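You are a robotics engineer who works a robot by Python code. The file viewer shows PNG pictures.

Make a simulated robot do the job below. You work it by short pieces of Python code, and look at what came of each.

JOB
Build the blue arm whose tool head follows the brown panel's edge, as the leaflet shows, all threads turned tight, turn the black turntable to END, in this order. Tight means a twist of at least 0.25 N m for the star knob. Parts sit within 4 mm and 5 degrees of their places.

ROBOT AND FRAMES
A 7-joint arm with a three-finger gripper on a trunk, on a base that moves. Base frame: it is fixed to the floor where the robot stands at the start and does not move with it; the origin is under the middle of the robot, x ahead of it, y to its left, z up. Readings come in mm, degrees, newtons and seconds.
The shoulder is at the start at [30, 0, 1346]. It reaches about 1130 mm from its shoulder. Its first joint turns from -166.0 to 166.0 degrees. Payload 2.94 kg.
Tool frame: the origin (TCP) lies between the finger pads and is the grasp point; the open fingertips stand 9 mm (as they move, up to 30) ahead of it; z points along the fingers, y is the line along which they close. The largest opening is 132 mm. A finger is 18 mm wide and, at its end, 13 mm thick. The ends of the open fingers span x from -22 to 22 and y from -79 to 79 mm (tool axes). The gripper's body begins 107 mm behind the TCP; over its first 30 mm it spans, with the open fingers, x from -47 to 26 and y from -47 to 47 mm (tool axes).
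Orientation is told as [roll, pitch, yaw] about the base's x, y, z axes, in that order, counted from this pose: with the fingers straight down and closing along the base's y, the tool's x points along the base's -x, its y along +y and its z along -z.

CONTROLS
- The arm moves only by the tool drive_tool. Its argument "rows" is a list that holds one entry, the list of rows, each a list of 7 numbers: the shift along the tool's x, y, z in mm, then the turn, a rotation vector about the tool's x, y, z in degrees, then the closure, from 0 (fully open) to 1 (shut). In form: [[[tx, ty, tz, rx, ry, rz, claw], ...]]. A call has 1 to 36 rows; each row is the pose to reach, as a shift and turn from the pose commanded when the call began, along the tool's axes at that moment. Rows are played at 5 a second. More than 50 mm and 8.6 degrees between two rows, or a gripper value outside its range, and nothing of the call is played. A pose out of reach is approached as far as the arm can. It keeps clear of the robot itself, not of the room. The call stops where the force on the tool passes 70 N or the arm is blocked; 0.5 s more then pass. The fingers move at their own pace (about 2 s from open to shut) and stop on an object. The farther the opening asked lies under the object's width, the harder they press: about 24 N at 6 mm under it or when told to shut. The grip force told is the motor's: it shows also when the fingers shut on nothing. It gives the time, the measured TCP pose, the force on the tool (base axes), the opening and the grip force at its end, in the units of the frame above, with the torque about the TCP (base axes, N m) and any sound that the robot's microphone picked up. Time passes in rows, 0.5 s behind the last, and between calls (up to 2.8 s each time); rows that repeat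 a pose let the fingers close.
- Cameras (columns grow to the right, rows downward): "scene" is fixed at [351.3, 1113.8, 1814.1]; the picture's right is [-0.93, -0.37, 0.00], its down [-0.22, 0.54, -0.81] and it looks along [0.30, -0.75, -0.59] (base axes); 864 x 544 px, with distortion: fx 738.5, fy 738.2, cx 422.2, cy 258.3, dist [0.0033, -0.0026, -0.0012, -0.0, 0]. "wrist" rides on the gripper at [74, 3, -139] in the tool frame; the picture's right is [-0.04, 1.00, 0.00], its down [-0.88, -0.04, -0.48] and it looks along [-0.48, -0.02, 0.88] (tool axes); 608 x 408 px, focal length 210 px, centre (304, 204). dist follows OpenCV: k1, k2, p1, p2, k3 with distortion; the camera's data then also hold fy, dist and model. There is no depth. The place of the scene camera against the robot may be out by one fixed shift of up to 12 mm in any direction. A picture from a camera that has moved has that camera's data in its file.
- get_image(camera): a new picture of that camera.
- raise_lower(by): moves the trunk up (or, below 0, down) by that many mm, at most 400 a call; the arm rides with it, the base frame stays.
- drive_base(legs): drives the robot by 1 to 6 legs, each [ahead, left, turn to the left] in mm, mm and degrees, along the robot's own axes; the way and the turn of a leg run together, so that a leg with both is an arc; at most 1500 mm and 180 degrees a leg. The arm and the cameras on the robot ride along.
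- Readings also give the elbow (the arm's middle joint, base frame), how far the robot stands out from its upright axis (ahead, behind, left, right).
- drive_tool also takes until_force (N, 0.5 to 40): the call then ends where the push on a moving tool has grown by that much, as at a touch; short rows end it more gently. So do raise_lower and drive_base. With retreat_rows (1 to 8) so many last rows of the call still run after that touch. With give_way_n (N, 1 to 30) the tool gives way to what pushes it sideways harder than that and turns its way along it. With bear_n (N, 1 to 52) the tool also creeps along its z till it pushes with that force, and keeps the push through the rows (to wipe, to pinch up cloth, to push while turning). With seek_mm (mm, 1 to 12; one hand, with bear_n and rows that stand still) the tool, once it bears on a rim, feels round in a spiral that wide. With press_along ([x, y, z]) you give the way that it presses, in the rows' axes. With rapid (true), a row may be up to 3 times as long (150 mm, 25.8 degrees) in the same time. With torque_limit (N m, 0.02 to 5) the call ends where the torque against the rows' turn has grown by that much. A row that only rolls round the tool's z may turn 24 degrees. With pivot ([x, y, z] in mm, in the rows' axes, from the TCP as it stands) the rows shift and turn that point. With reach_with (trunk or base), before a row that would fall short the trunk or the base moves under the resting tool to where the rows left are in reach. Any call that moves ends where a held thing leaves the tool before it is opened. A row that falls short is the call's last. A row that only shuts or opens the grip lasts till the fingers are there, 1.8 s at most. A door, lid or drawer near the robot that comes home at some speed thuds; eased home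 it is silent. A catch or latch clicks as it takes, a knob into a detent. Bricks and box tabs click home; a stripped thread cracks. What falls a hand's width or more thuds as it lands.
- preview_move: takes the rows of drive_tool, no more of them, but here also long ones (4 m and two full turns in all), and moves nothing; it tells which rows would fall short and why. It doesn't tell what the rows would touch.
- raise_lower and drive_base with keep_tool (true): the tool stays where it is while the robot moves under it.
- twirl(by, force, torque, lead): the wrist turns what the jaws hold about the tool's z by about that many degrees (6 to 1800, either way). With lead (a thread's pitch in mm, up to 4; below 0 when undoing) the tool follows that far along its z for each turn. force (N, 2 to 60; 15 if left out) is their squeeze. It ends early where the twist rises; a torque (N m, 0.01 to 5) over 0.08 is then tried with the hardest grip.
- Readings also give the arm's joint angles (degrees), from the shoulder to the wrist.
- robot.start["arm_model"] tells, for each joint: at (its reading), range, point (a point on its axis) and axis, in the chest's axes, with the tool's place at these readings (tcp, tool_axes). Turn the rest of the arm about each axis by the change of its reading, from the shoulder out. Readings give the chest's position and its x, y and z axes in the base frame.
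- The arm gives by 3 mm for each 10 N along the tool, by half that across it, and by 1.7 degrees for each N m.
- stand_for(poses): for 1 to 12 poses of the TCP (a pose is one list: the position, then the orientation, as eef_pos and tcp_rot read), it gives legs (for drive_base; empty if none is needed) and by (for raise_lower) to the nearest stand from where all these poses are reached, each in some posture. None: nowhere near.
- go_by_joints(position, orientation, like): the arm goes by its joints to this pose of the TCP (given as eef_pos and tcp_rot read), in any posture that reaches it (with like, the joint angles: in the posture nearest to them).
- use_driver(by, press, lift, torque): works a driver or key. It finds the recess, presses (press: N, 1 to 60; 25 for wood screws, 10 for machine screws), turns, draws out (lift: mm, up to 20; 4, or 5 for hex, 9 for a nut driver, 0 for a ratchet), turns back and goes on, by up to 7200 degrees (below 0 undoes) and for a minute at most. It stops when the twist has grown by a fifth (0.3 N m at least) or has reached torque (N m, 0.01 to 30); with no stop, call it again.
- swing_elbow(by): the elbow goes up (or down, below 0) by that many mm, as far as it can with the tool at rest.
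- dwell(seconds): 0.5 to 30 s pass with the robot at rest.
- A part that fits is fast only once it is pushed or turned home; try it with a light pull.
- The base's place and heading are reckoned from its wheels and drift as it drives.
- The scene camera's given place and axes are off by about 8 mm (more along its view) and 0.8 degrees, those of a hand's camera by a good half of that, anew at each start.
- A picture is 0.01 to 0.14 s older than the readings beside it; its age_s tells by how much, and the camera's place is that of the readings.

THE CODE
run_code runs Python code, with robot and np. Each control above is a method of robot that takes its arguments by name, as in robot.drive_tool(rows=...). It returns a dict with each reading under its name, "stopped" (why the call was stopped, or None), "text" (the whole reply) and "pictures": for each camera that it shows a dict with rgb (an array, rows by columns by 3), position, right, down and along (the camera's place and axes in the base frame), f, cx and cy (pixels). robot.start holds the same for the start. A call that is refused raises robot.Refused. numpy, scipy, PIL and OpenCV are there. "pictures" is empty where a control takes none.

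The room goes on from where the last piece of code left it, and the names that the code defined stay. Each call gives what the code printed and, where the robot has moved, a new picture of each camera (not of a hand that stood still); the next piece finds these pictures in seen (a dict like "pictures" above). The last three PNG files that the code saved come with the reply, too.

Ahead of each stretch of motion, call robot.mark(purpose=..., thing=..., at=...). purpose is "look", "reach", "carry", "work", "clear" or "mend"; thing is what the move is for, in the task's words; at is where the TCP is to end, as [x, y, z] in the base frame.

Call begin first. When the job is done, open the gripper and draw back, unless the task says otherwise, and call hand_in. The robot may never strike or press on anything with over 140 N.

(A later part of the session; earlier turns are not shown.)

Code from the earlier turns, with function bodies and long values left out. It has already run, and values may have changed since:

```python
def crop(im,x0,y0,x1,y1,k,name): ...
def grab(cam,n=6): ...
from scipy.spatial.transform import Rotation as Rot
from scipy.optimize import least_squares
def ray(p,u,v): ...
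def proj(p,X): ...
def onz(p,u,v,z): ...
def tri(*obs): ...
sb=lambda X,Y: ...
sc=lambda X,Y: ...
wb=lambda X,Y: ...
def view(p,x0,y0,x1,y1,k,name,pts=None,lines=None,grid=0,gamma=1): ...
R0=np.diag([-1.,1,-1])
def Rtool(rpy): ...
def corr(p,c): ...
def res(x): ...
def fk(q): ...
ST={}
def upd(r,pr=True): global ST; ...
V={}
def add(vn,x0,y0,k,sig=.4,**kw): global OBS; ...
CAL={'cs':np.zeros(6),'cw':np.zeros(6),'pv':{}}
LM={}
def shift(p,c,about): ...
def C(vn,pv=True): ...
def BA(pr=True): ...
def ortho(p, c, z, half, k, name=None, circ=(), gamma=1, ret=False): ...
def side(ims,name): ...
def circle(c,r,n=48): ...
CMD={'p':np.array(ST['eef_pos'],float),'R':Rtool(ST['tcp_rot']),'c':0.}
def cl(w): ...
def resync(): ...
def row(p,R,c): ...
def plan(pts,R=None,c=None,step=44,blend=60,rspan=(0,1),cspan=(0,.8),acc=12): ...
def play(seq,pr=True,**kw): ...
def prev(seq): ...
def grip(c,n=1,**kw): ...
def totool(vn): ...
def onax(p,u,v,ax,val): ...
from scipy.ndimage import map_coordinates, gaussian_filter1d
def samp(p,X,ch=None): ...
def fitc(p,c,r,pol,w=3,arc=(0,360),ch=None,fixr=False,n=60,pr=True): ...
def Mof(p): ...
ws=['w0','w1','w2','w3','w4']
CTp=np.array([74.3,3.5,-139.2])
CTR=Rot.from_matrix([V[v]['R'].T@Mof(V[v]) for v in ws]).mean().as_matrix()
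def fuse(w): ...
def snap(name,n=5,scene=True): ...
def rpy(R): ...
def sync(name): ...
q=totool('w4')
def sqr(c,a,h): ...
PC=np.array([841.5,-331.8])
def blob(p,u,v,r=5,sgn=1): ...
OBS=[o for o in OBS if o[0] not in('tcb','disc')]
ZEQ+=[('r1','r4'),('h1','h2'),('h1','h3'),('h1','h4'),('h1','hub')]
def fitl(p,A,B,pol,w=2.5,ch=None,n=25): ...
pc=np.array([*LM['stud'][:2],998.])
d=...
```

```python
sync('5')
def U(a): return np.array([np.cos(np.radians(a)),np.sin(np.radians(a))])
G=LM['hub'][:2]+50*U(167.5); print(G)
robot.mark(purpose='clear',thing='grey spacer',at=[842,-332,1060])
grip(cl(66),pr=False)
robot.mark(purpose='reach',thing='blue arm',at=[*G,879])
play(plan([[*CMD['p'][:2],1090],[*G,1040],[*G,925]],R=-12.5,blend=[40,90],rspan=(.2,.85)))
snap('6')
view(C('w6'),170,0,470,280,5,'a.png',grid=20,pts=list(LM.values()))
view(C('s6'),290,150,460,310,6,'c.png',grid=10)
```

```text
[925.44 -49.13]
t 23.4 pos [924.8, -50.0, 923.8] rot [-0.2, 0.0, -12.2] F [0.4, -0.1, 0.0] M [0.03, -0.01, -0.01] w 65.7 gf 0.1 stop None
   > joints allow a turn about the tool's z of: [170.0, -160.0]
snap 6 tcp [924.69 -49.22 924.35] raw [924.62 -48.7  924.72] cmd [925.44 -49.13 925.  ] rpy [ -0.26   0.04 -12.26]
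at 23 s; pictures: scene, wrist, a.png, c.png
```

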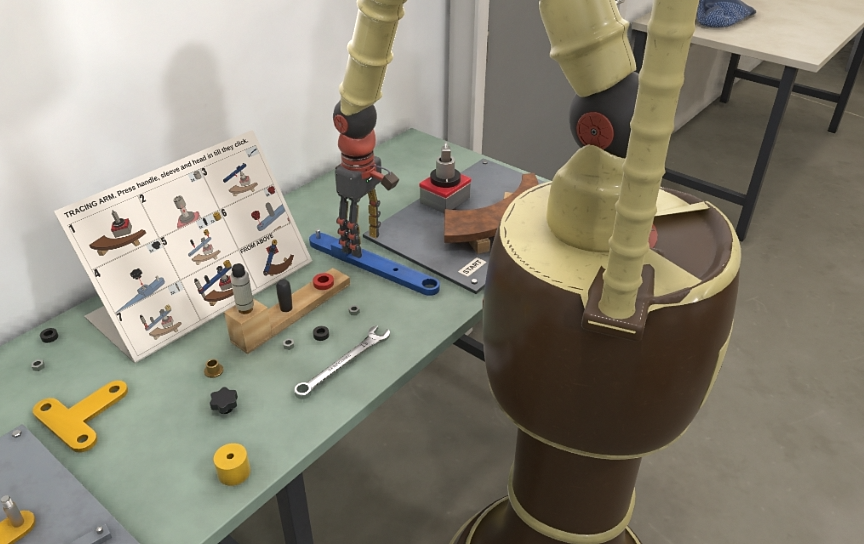

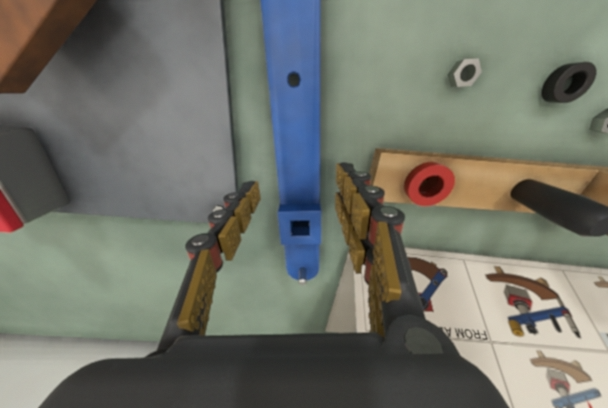

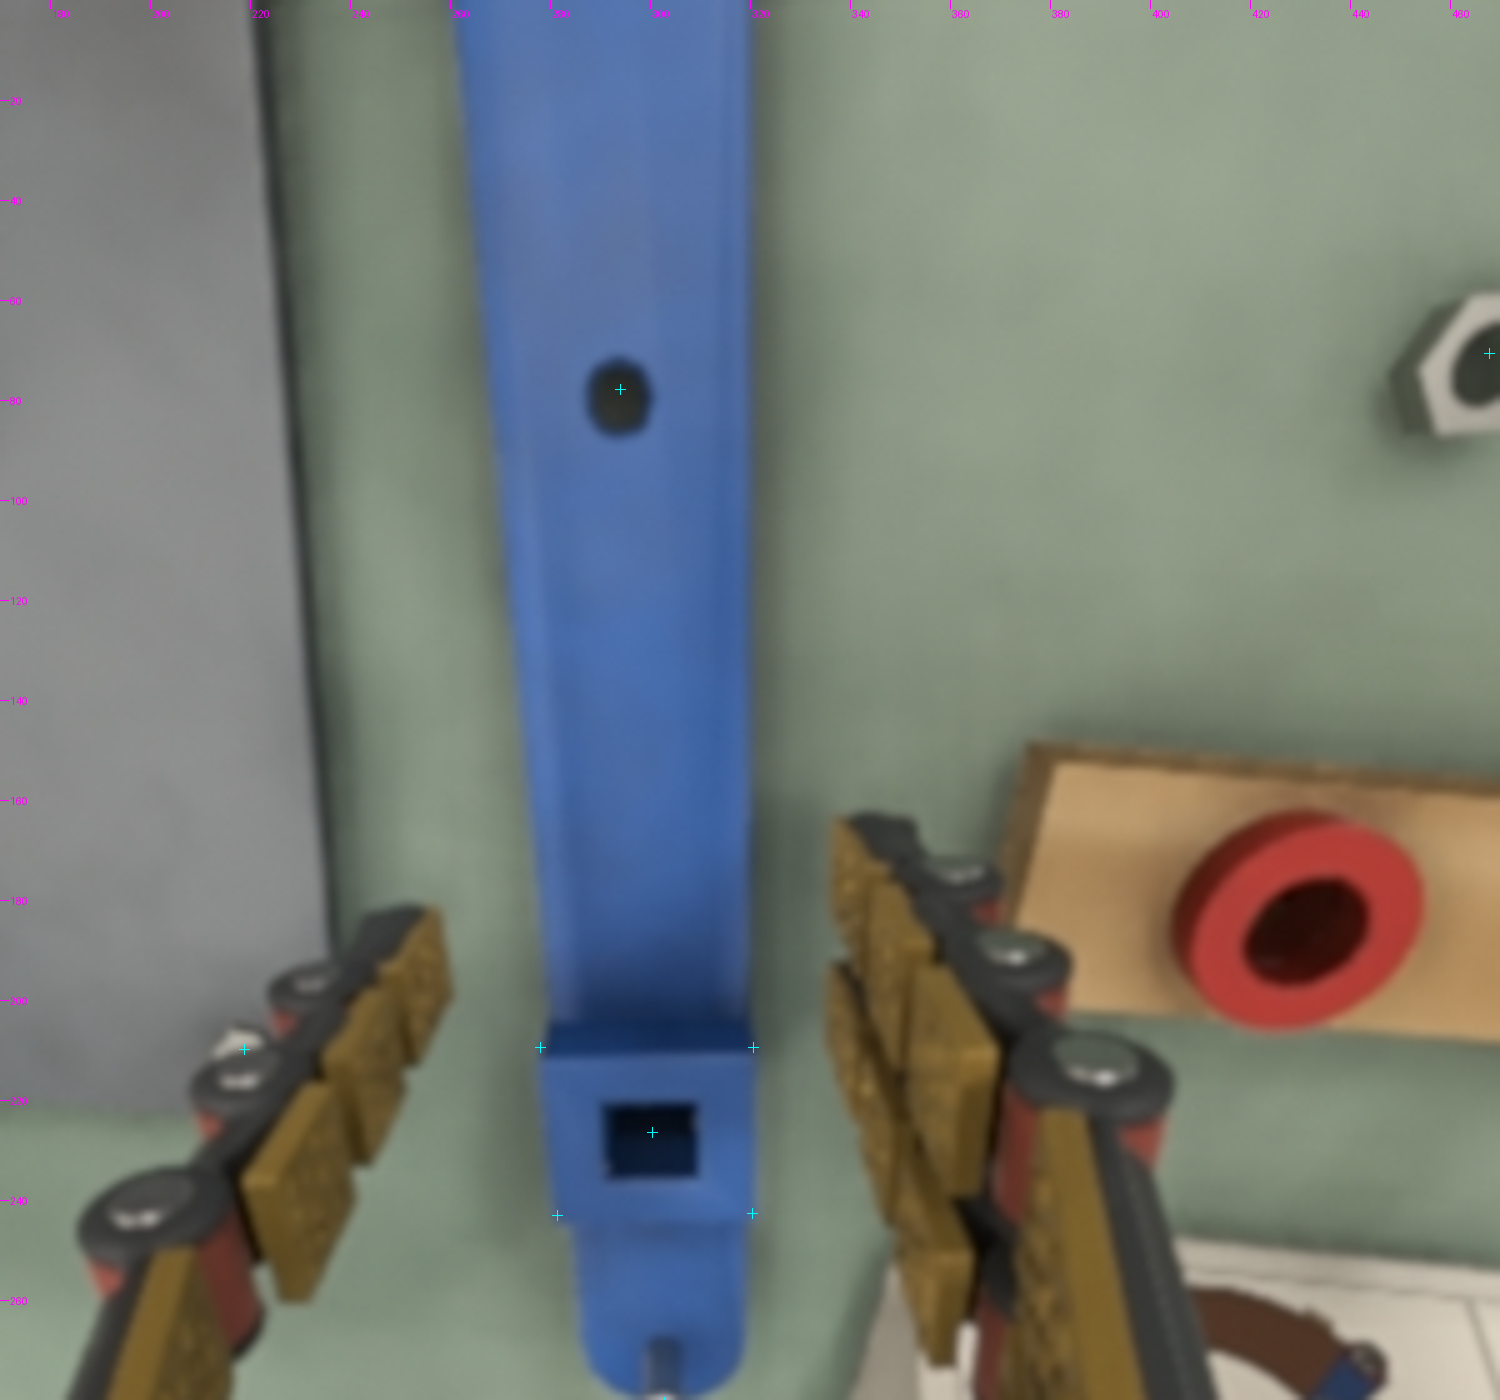

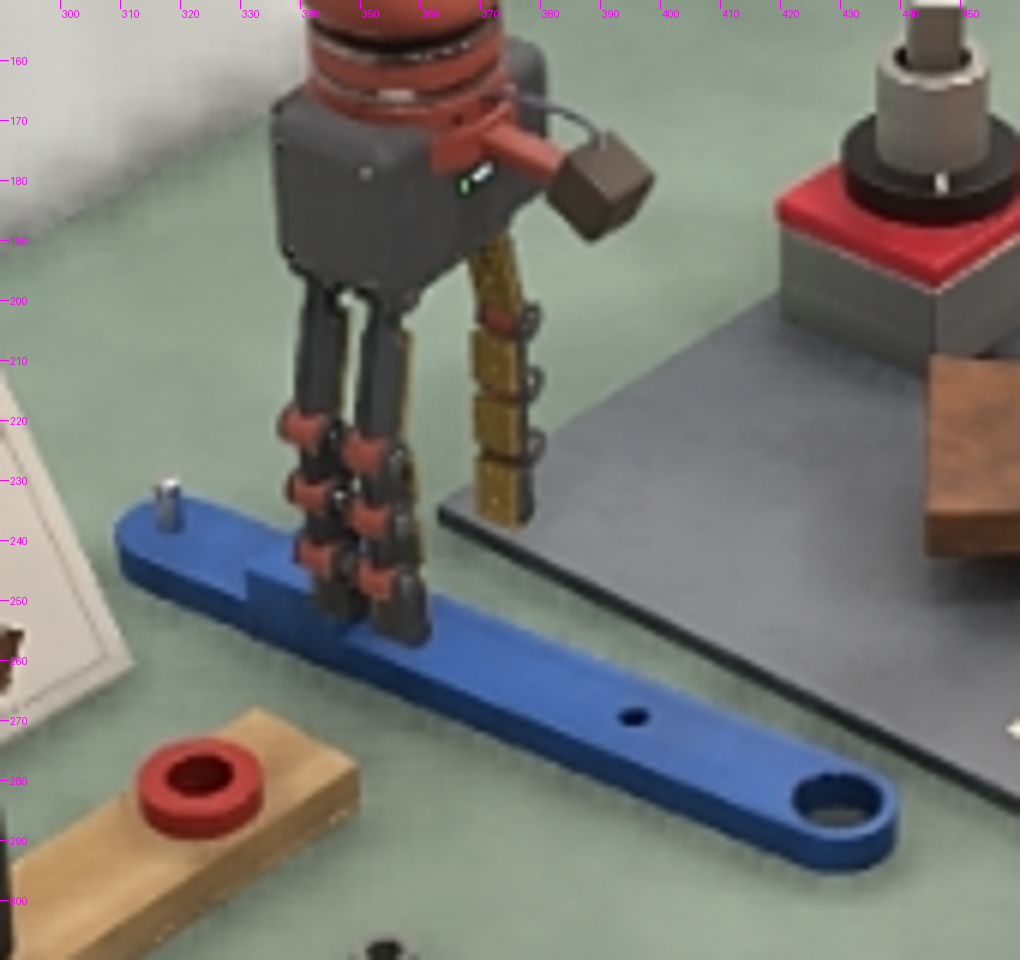

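```python
add('w6',170,0,5,ahole=(619,397),hub=(651,1142),h1=(539,1059),h2=(756,1051),h3=(754,1218),h4=(556,1224),sleeve=(1306,931),sig=.3)
add('w6',0,0,1,nut1=(468.3,72.5),apin=(302.5,280.7),sig=.5)
add('s6',290,150,6,sleeve=(199,775),ahole=(633,716),aend=(837,799),apin=(167,484),sig=.4)
BA(['stud','hub','h1','h2','h3','h4','ahole','aend','apin','sleeve','lf3','tc','nut1','bBL'])
for v,x0,y0,k,L in[('w6',170,0,5,[(439,905,9),(454,995,-9),(832,820,22),(828,925,4),(825,1050,-22)]),('w4',220,80,10,[(512,1003,9),(1028,838,22)])]:
    for X,Y,x in L: print(v,onax(totool(v),x0+X/k,y0+Y/k,0,x))
print(onax(totool('s6'),290+500/6,150+527/6,1,-33))
print('arm side bottom',onz(C('s6'),290+835/6,150+873/6,848),onz(C('s6'),290+835/6,150+838/6,862.7))
view(V['w6'],390,230,608,408,6,'a.png')
side([ortho(C('w6'),LM['hub'],LM['hub'][2],40,8),ortho(C('w6'),LM['sleeve'],LM['sleeve'][2],40,8,circ=(10,19))],'b.png')
fitc(C('w6'),LM['ahole'],5,1,w=2)
```

```text
cost 48.5 n 159 cs [12.08  6.59 21.15 -0.45  0.4   0.63] cw [ 5.8  -1.06  2.1  -0.02 -0.11 -0.29]
  big ('ring', 'w0') [0.3 1.1]
  big ('r3', 'w0') [ 0.68 -1.07]
  big ('h1', 's0') [ 0.2  -1.15]
  big ('lf3', 'w4') [ 0.74 -1.64]
w0 [ 1.83 -2.06  0.05 -0.03 -0.   -0.04]
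w1 [ 0.04  0.26  0.22 -0.    0.02  0.04]
w2 [ 0.02 -0.42  0.08 -0.02  0.   -0.01]
w4 [ 0.2  -0.57  0.08 -0.02  0.   -0.02]
w5 [ 0.    0.79 -0.3   0.03 -0.01  0.01]
w6 [-0.28  0.09 -0.14  0.01 -0.01 -0.  ]
stud [ 841.61 -332.85 1013.07]
hub [975.16 -60.5  880.77]
h1 [950.23 -77.   880.62]
h2 [959.73 -34.91 880.27]
h3 [1000.3   -44.13  880.84]
h4 [991.3  -86.36 880.61]
ahole [844.09 -31.31 863.68]
aend [761.09 -12.16 863.57]
apin [1048.55  -76.83  883.71]
sleeve [959.75  70.34 879.75]
lf3 [1206.39  -80.    852.77]
tc [ 475.85 -478.3   848.19]
nut1 [874.65 107.77 858.19]
bBL [ 943.44 -145.23  862.07]
w6 [  9.   -32.48  26.35]
w6 [ -9.   -32.83  28.52]
w6 [22.   32.31 24.01]
w6 [ 4.   32.27 24.01]
w6 [-22.    33.03  27.4 ]
w4 [  9.   -21.31  26.89]
w4 [22.   21.7  25.76]
[  1.46 -33.    30.39]
arm side bottom [754.92   6.66 848.  ] [755.14   6.1  862.7 ]
circle [844.24 -31.42 863.68] 5.44 med 0.07
at 23 s; pictures: a.png, b.png
```

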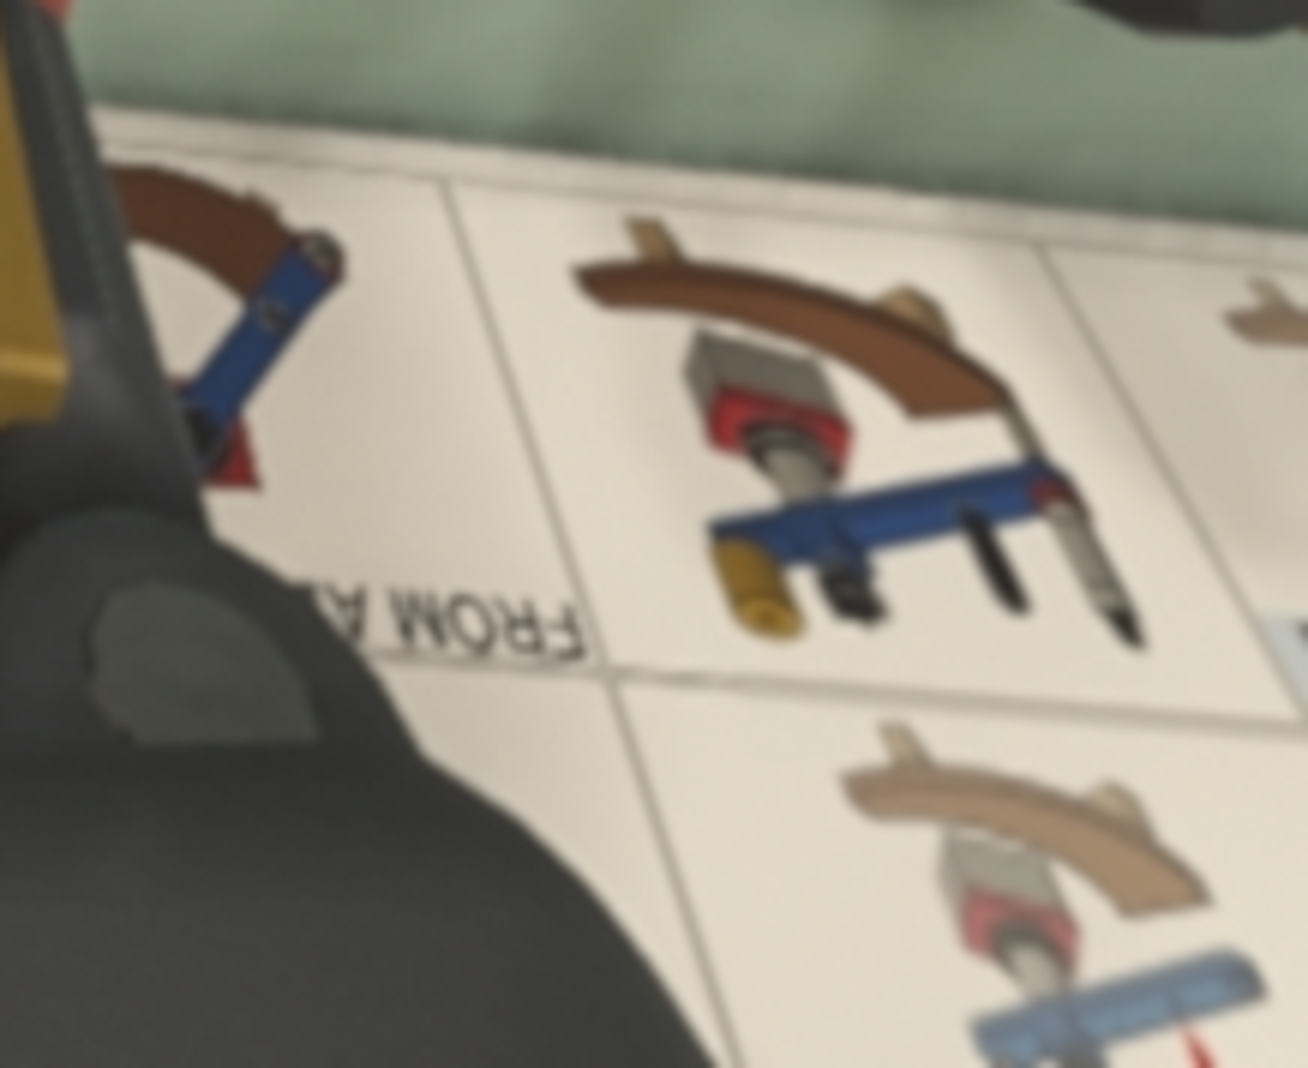

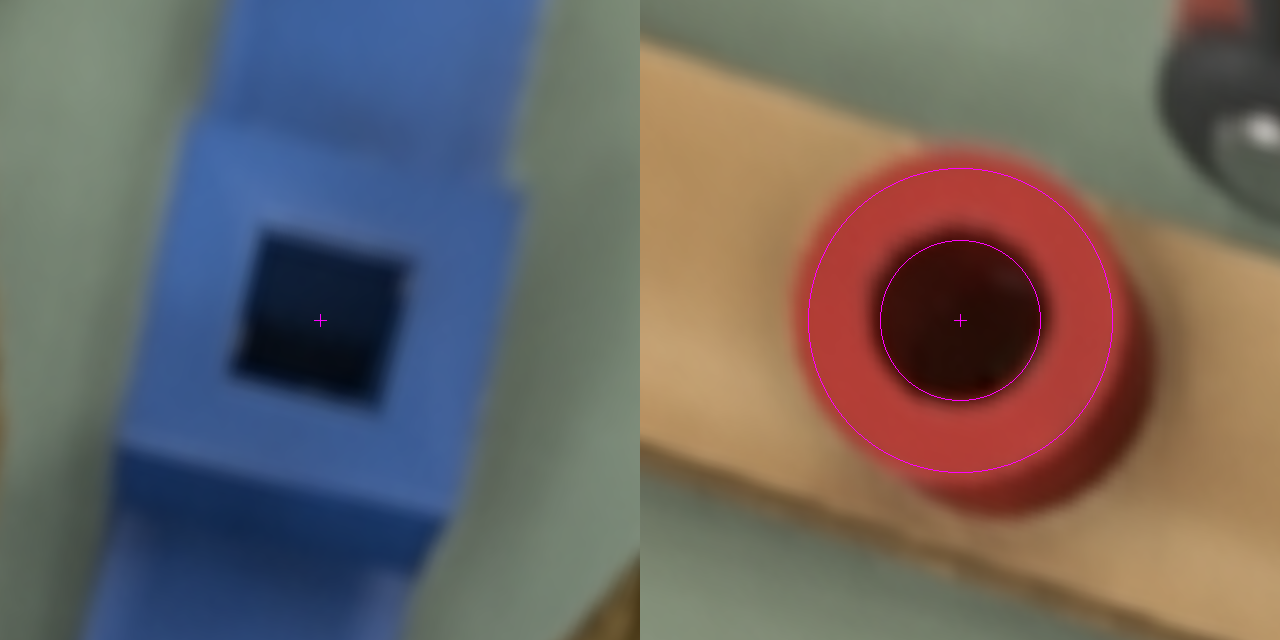

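```python
def sync(name,k=.7):
    w=V['w'+name]; CMD['p']=k*w['tcp']+(1-k)*CMD['p']; CMD['R']=Rot.from_matrix([w['R'],CMD['R']]).mean(weights=[k,1-k+1e-9]).as_matrix()
sync('6')
G=LM['hub'][:2]+50*U(167.45)
sq=plan([[*G,880.5]],R=-12.55,c=cl(54),cspan=(.2,1),acc=8)
play(sq+[(sq[-1][0],sq[-1][1],cl(28))]*4)
snap('7')
view(C('w7'),170,0,470,330,4,'a.png',grid=20,pts=list(LM.values()))
view(C('s7'),290,170,460,310,6,'c.png',grid=10)
```

```text
t 26.3 pos [928.2, -48.7, 880.7] rot [0.2, -0.1, -12.4] F [-0.3, 1.0, 0.1] M [0.08, -0.01, -0.01] w 42.1 gf 24.5 stop None
   > mean force: [-0.3, -0.02, 0.4]
   > joints allow a turn about the tool's z of: [170.0, -160.0]
snap 7 tcp [927.24 -48.85 880.89] raw [926.6  -48.95 881.02] cmd [926.35 -49.63 880.5 ] rpy [  0.19  -0.15 -12.45]
at 26 s; pictures: scene, wrist, a.png, c.png
```

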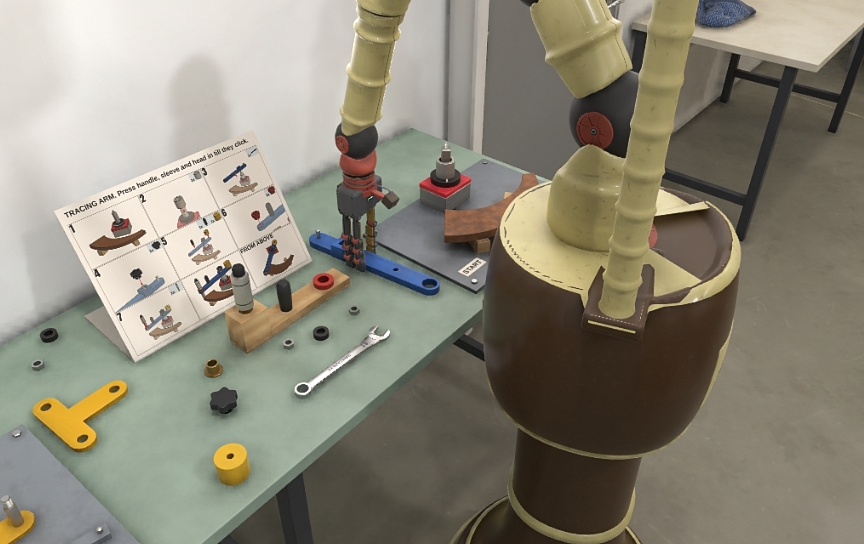

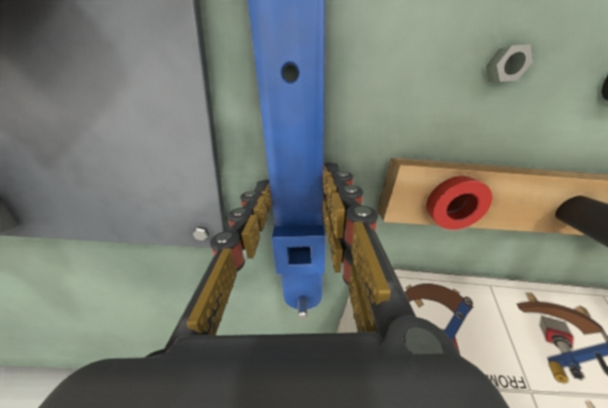

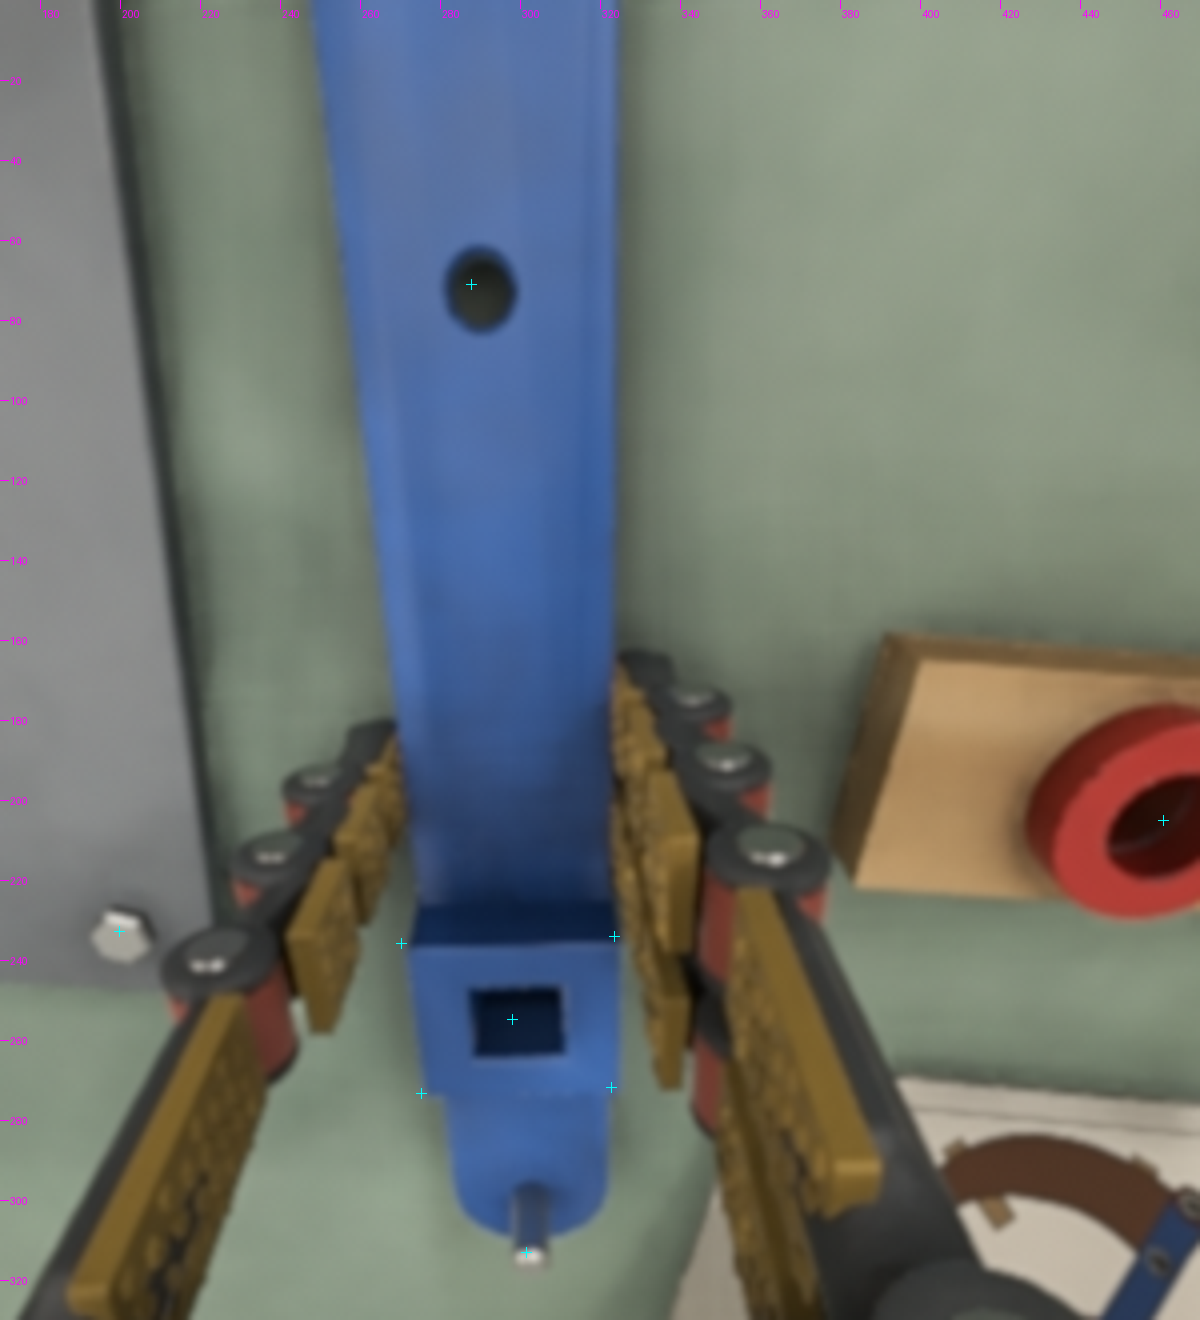

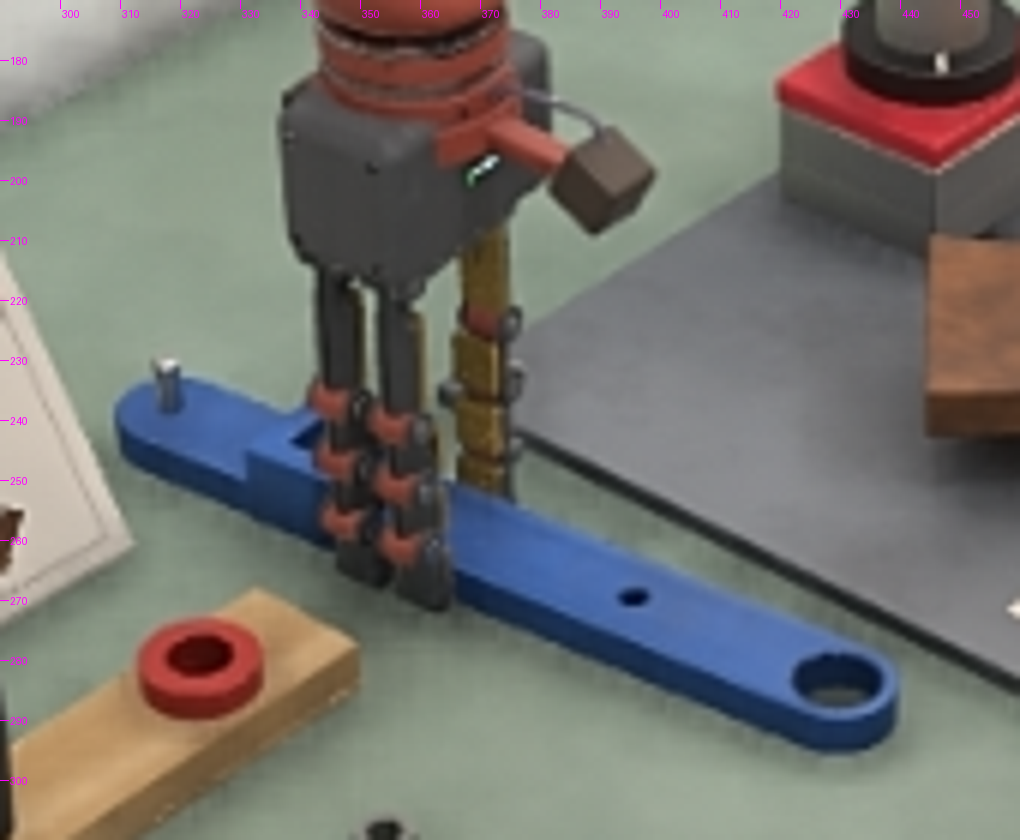

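```python
sync('7')
PC=np.array([841.6,-332.7]); G=PC+50*U(116.2)
robot.mark(purpose='carry',thing='blue arm',at=[*G,1002])
sq=plan([[922,-58,1066],[*G,1063]],R=-63.8,blend=110,rspan=(.2,1),step=36,acc=8)
play(sq+[sq[-1]]*2)
snap('8')
view(C('w8'),100,0,500,330,4,'a.png',grid=20,pts=list(LM.values()))
view(C('s8'),400,60,520,240,7,'c.png',grid=10)
```

```text
t 30.4 pos [819.8, -287.5, 1063.2] rot [-0.2, 0.0, -63.5] F [0.0, -0.5, -6.6] M [-0.02, -0.03, 0.03] w 42.1 gf 24.0 stop None
   > mean force: [-0.04, -0.05, -6.53]
   > joints allow a turn about the tool's z of: [150.0, -190.0]
snap 8 tcp [ 818.93 -286.92 1062.81] raw [ 818.35 -286.54 1062.55] cmd [ 819.52 -287.84 1063.  ] rpy [ -0.09  -0.02 -63.59]
at 30 s; pictures: scene, wrist, a.png, c.png
```

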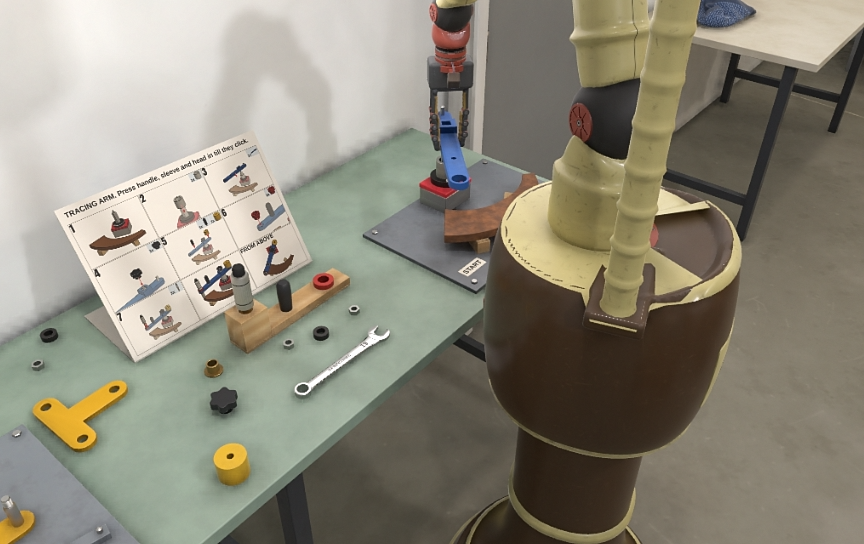

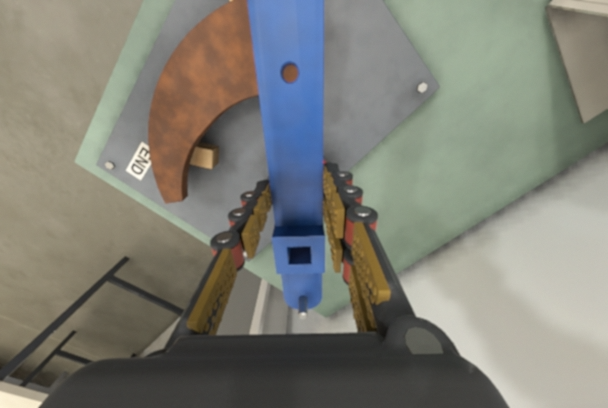

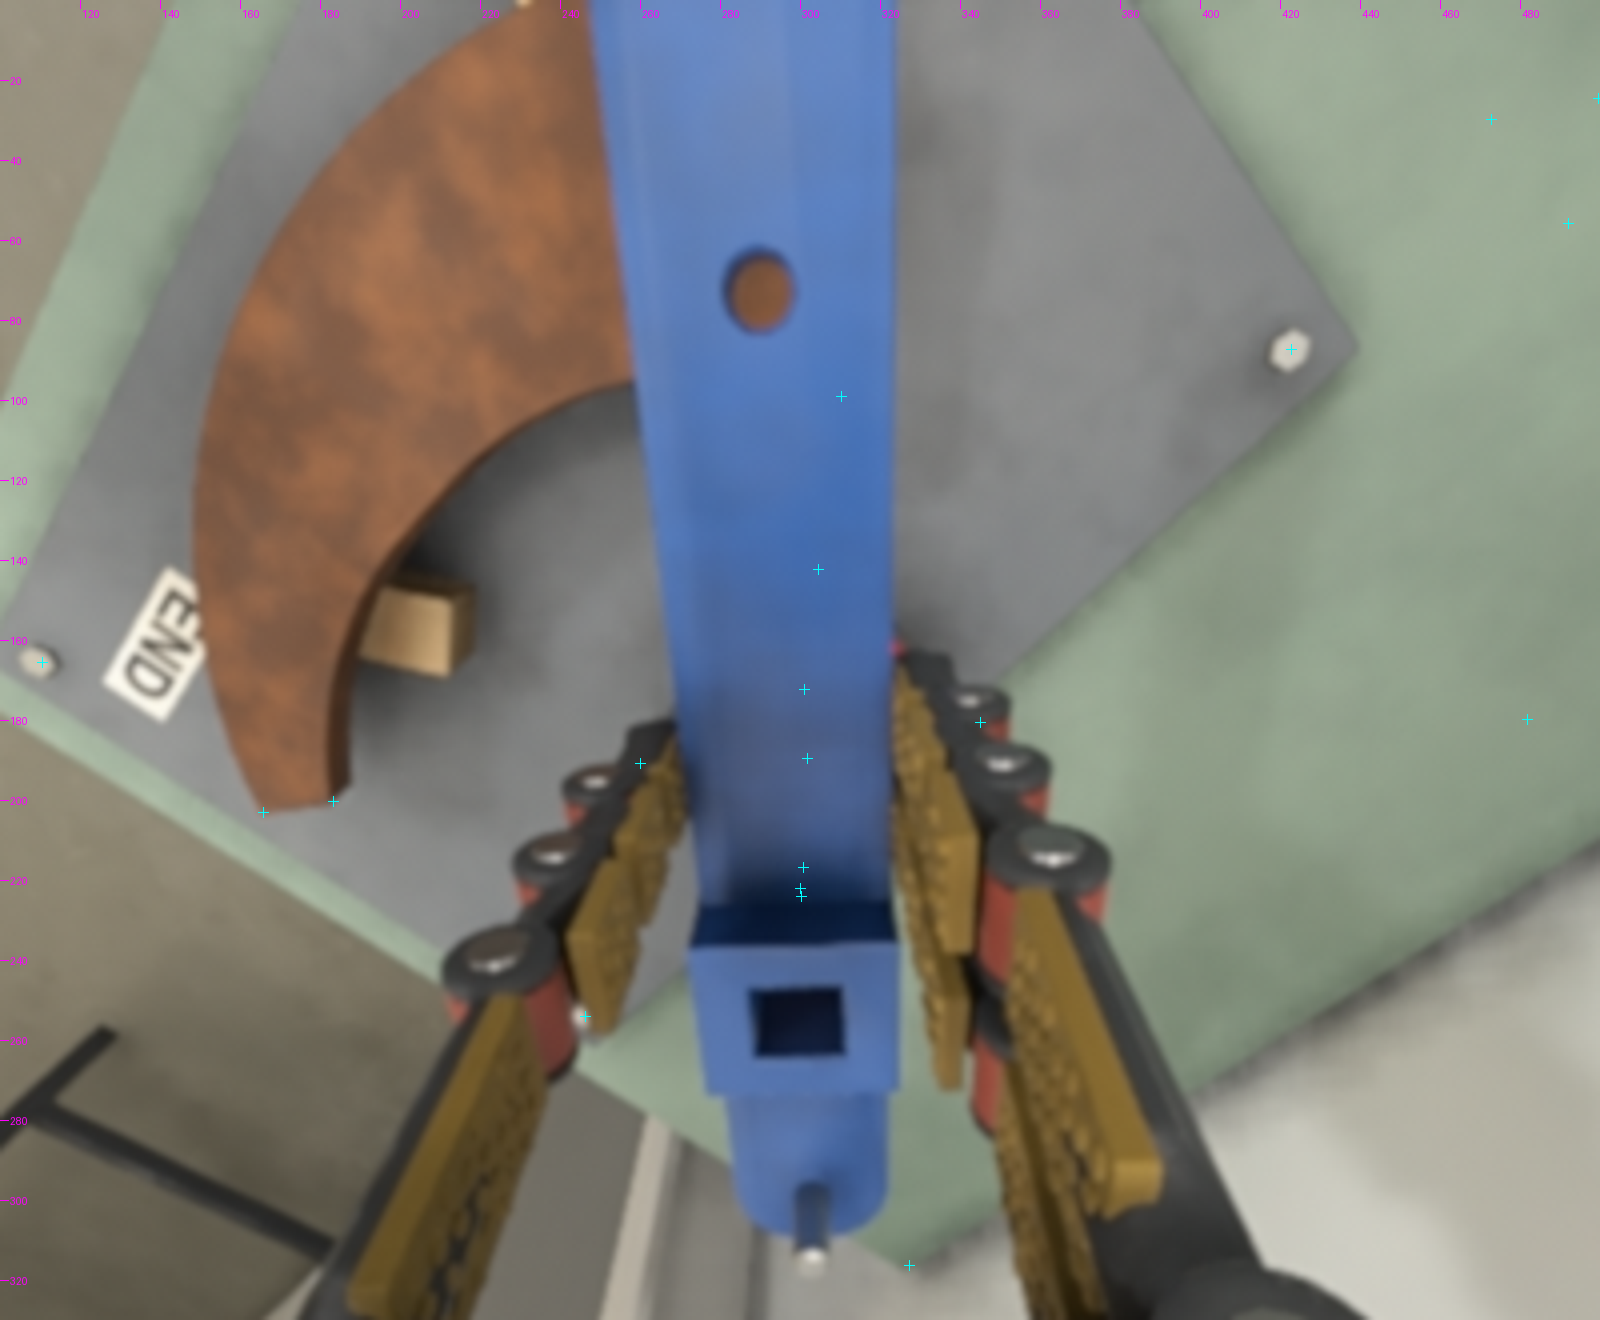

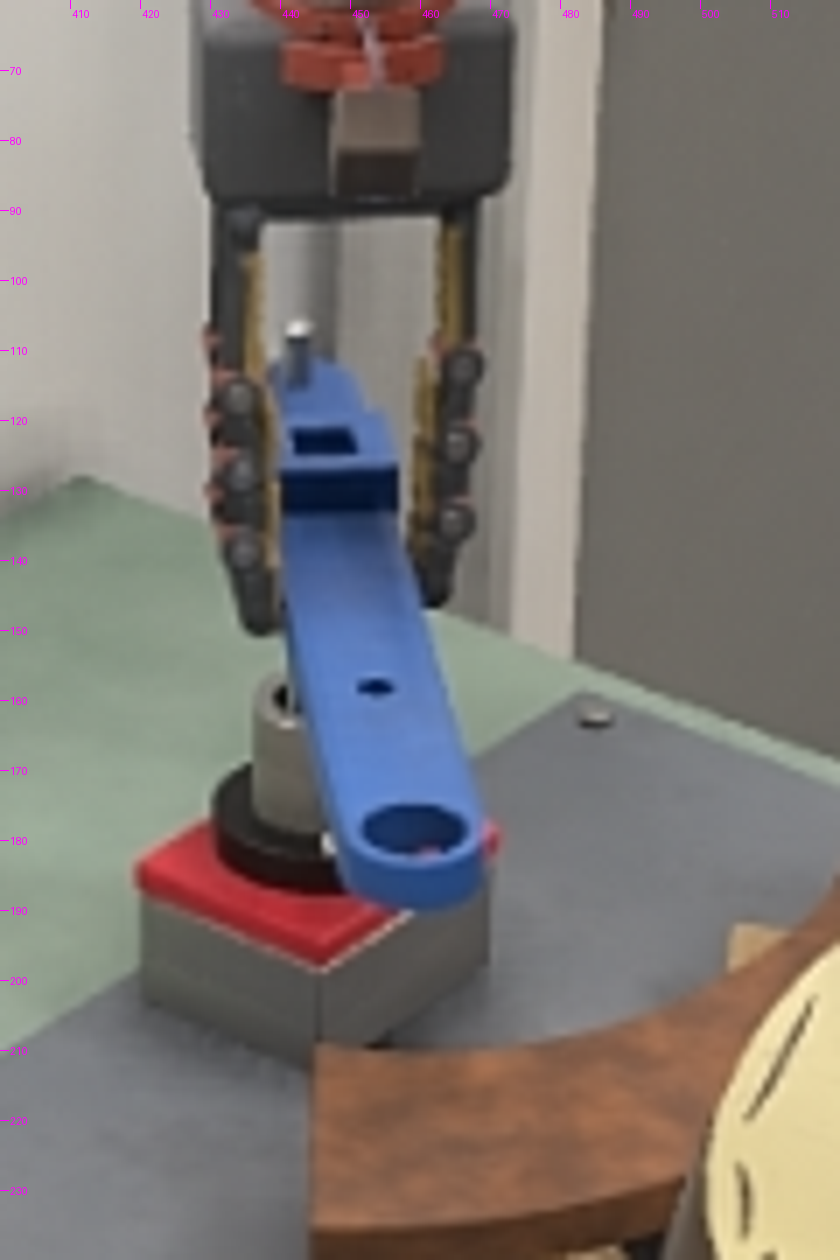

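```python
add('w8',0,0,1,bBL=blob(V['w8'],422.5,87.5,8),bEND=blob(V['w8'],109.5,165.5,7))
add('w8',100,0,4,p3=(330,805),p4=(260,815))
add('w7',0,0,1,bBL=(200,234),nut1=(515.3,63.3),sleeve=(462.3,206.3),sig=.6)
add('w4',0,0,1,bBL=blob(V['w4'],411.5,85.5,8),bBR=blob(V['w4'],195.5,202,6),bEND=blob(V['w4'],59.5,44.5,9))
BA(['stud','ptop','bBL','bEND','sleeve']); print(CAL['pv']['w8'])
q=totool('w8')
cs_=[onax(q,100+X/4,Y/4,2,.3) for X,Y in[(749,989),(843,986),(846,1055),(754,1057)]]; print(np.array(cs_),np.mean(cs_,0))
hubT=np.mean(cs_,0); holeT,_=fitc(totool('w7'),[84,0,17.2],5.4,1,w=2)
print('angle in tool',np.degrees(np.arctan2(*(holeT-hubT)[1::-1])))
def world(vn,pt):
    p=V[vn]; c=CAL['pv'].get(vn,np.zeros(6)); return p['tcp']+c[:3]+Rot.from_rotvec(np.radians(c[3:])).as_matrix()@p['R']@np.array(pt,float)
print('hub',world('w8',hubT),'bottom',world('w8',hubT+[0,0,32]))
print('scene check',proj(C('s8'),[world('w8',hubT),world('w8',holeT),world('w8',holeT+[85.3,0,0])]),[(400+X/7,60+Y/7) for X,Y in[(323,440),(376,687),(415,830)]])
```

```text
cost 53.0 n 173 cs [10.27  5.52 20.78 -0.48  0.46  0.66] cw [ 5.45 -1.27  2.15 -0.01 -0.05 -0.22]
  big ('ring', 'w0') [0.27 1.09]
  big ('r3', 'w0') [ 0.72 -1.03]
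  big ('h1', 's0') [ 0.2  -1.09]
  big ('h2', 's0') [0.52 0.97]
  big ('lf3', 'w4') [ 0.74 -1.71]
w0 [ 1.9  -1.89  0.12 -0.04 -0.01 -0.04]
w1 [ 0.12  0.21  0.36 -0.02  0.01  0.04]
w2 [ 0.07 -0.42  0.1  -0.02  0.   -0.01]
w4 [ 0.09 -0.73  0.13 -0.01  0.02 -0.04]
w5 [-0.02  0.81 -0.13  0.02 -0.   -0.01]
w6 [ 0.01  0.28  0.1   0.03 -0.03 -0.02]
w7 [-0.44 -0.23 -0.28 -0.01  0.01  0.04]
w8 [ 0.1   0.16 -0.44  0.04 -0.04  0.02]
stud [ 841.26 -332.79 1013.12]
ptop [ 841.13 -332.05  999.49]
bBL [ 943.38 -145.18  862.46]
bEND [ 541.98 -450.73  862.28]
sleeve [959.84  70.45 880.25]
[ 0.1   0.16 -0.44  0.04 -0.04  0.02]
[[-40.43  -9.83   0.3 ]
 [-40.36   9.82   0.3 ]
 [-59.72  10.02   0.3 ]
 [-59.56 -10.21   0.3 ]] [-50.02  -0.05   0.3 ]
circle [84.33  0.33 17.2 ] 5.69 med 0.07
angle in tool 0.16310803903282312
hub [ 841.25 -331.57 1062.08] bottom [ 841.24 -331.58 1030.08]
scene check [[446.34 123.26]
 [453.75 158.86]
 [459.21 179.26]] [(446.14285714285717, 122.85714285714286), (453.7142857142857, 158.14285714285714), (459.2857142857143, 178.57142857142856)]
at 30 s; pictures: none, as the robot has not moved
```

```python
G=CMD['p'][:2]+[0.05,-0.9]
sq=plan([[*G,1055],[*G,997]],step=5,blend=2,acc=4)
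play(sq,until_force=4)
snap('9')
view(C('w9'),220,150,400,330,6,'a.png',grid=10,pts=[LM['stud']])
view(C('s9'),400,90,520,240,7,'c.png',grid=10)
```

```text
t 32.7 pos [818.0, -288.0, 1028.4] rot [0.1, 0.0, -63.5] F [1.0, 0.1, -5.7] M [-0.02, -0.01, -0.01] w 42.1 gf 24.3 stop stopped in row 9: the force on the tool changed by as much as was asked; the commanded pose now lies on the row's line, as far along as the tool got
   > joints allow a turn about the tool's z of: [150.0, -190.0]
   > stopped in row 9: the force on the tool changed by as much as was asked; the commanded pose now lies on the row's line, as far along as the tool got
snap 9 tcp [ 817.14 -288.19 1029.06] raw [ 816.57 -288.31 1029.5 ] cmd [ 817.85 -288.01 1030.11] rpy [ -0.05  -0.04 -63.55]
at 33 s; pictures: scene, wrist, a.png, c.png
```

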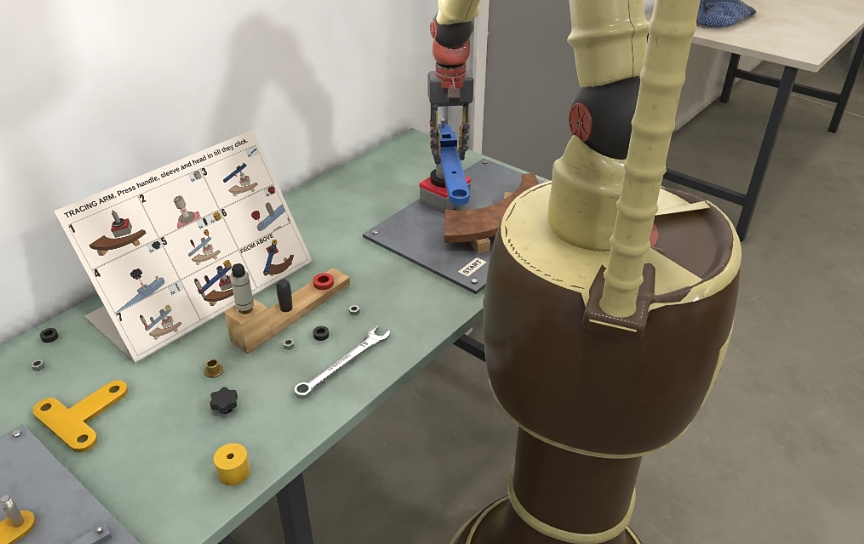

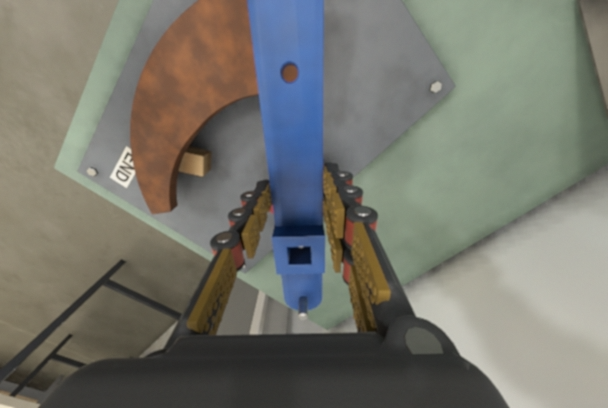

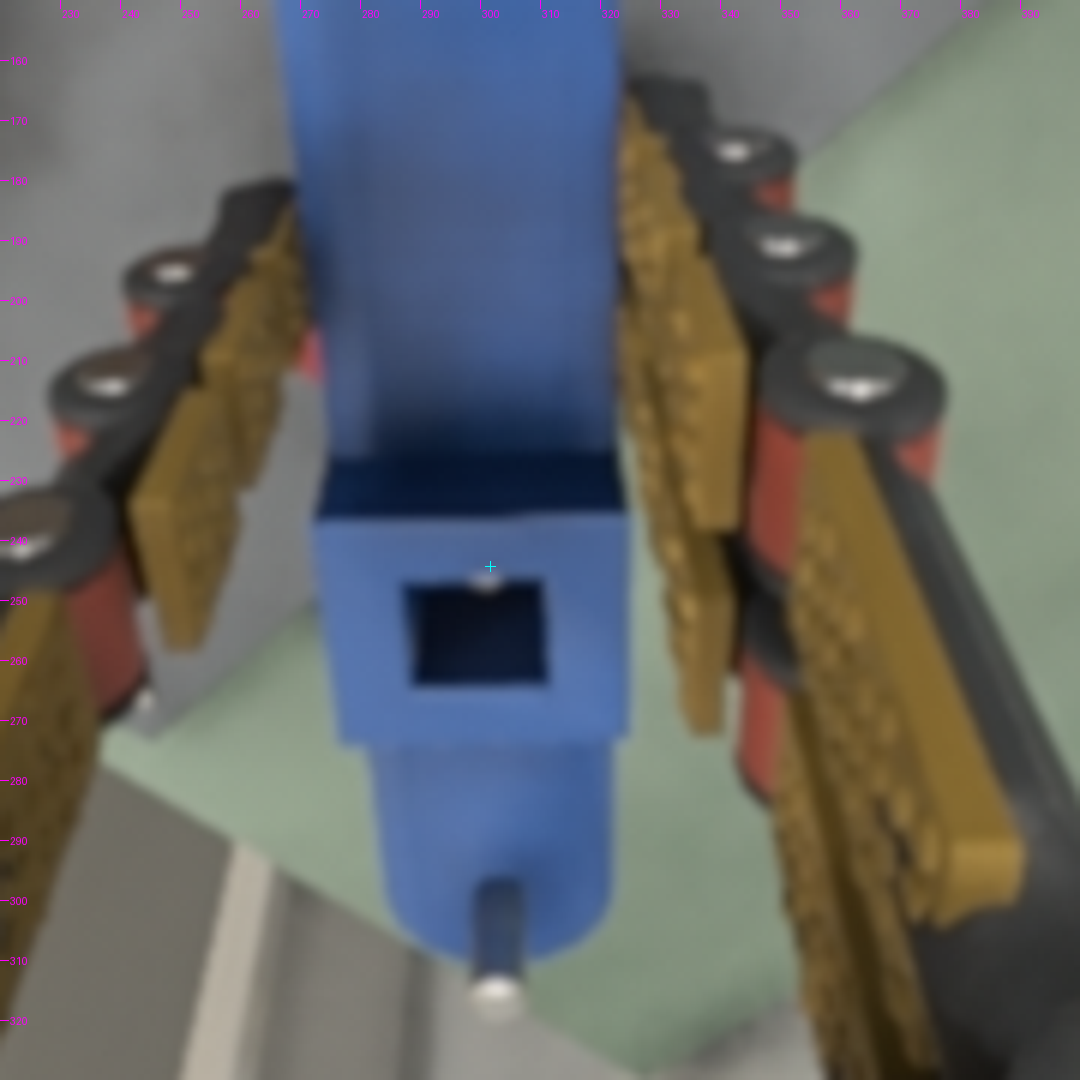

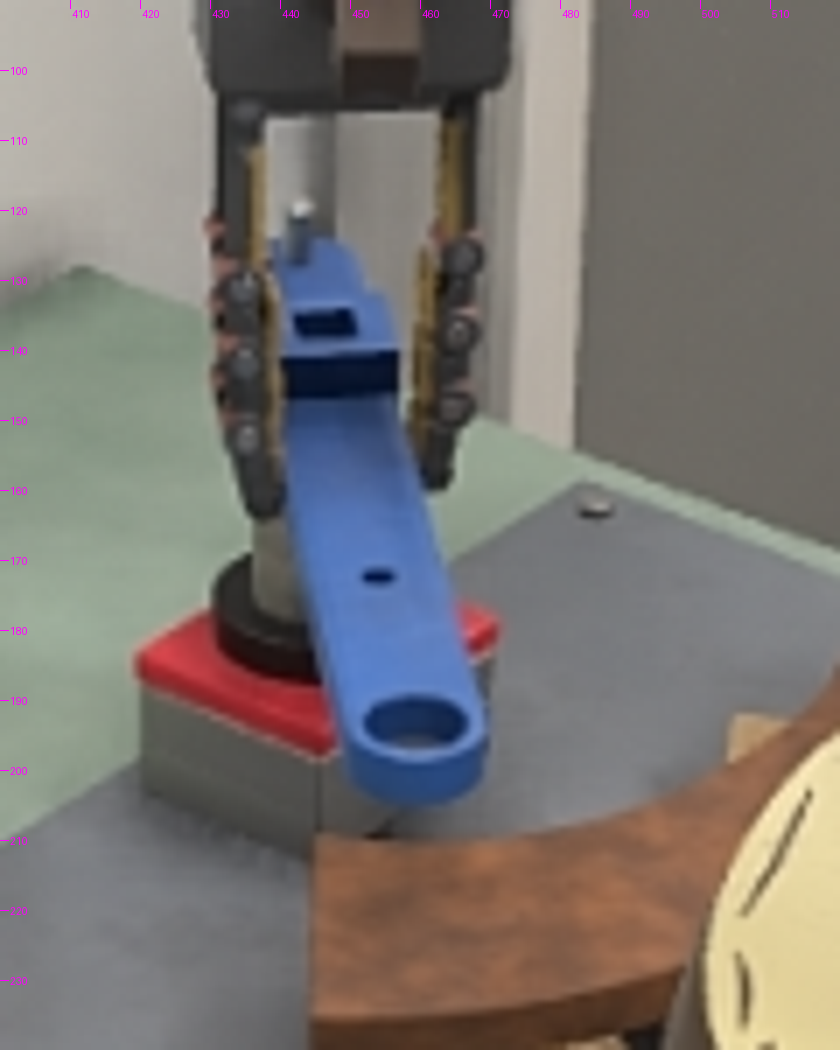

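```python
add('w9',0,0,1,bBL=blob(V['w9'],436,87,9),bEND=blob(V['w9'],92,171.5,7))
BA(['stud']); 
q=totool('w9')
cs_=[onax(q,220+X/6,150+Y/6,2,0) for X,Y in[(402,584),(545,580),(549,686),(411,687)]]; print(np.mean(cs_,0))
print('stud in tool',onax(q,220+486/6,150+577/6,2,16), V['w9']['R'].T@(LM['stud']-world('w9',[0,0,0])))
print('hub',world('w9',hubT))
view(q,275,230,325,275,20,'a.png',lines=[circle([-50,0,16],3.3)])
```

```text
cost 54.8 n 177 cs [10.3   5.34 20.28 -0.49  0.47  0.66] cw [ 5.48 -1.4   1.92  0.01 -0.02 -0.23]
  big ('ring', 'w0') [0.26 1.09]
  big ('r3', 'w0') [ 0.72 -1.01]
  big ('h1', 's0') [ 0.2 -1.1]
  big ('lf3', 'w4') [ 0.77 -1.72]
w0 [ 1.81 -1.95  0.16 -0.04 -0.02 -0.05]
w1 [ 0.15  0.19  0.36 -0.03  0.    0.03]
w2 [ 0.05 -0.46  0.08 -0.02  0.   -0.01]
w4 [ 0.02 -0.85  0.13 -0.03  0.05 -0.06]
w5 [-0.14  0.69 -0.2   0.01  0.01 -0.02]
w6 [ 0.01  0.31  0.09  0.03 -0.03 -0.02]
w7 [-0.49 -0.23 -0.27 -0.01  0.01  0.03]
w8 [-0.04  0.1  -0.44  0.02 -0.01 -0.  ]
w9 [ 0.42  0.18  0.06  0.05 -0.08  0.06]
stud [ 841.05 -332.67 1013.16]
[-49.9    0.04   0.  ]
stud in tool [-52.58   1.    16.  ] [-50.44   1.15  15.99]
hub [ 839.84 -332.79 1028.85]
at 33 s; pictures: a.png
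```

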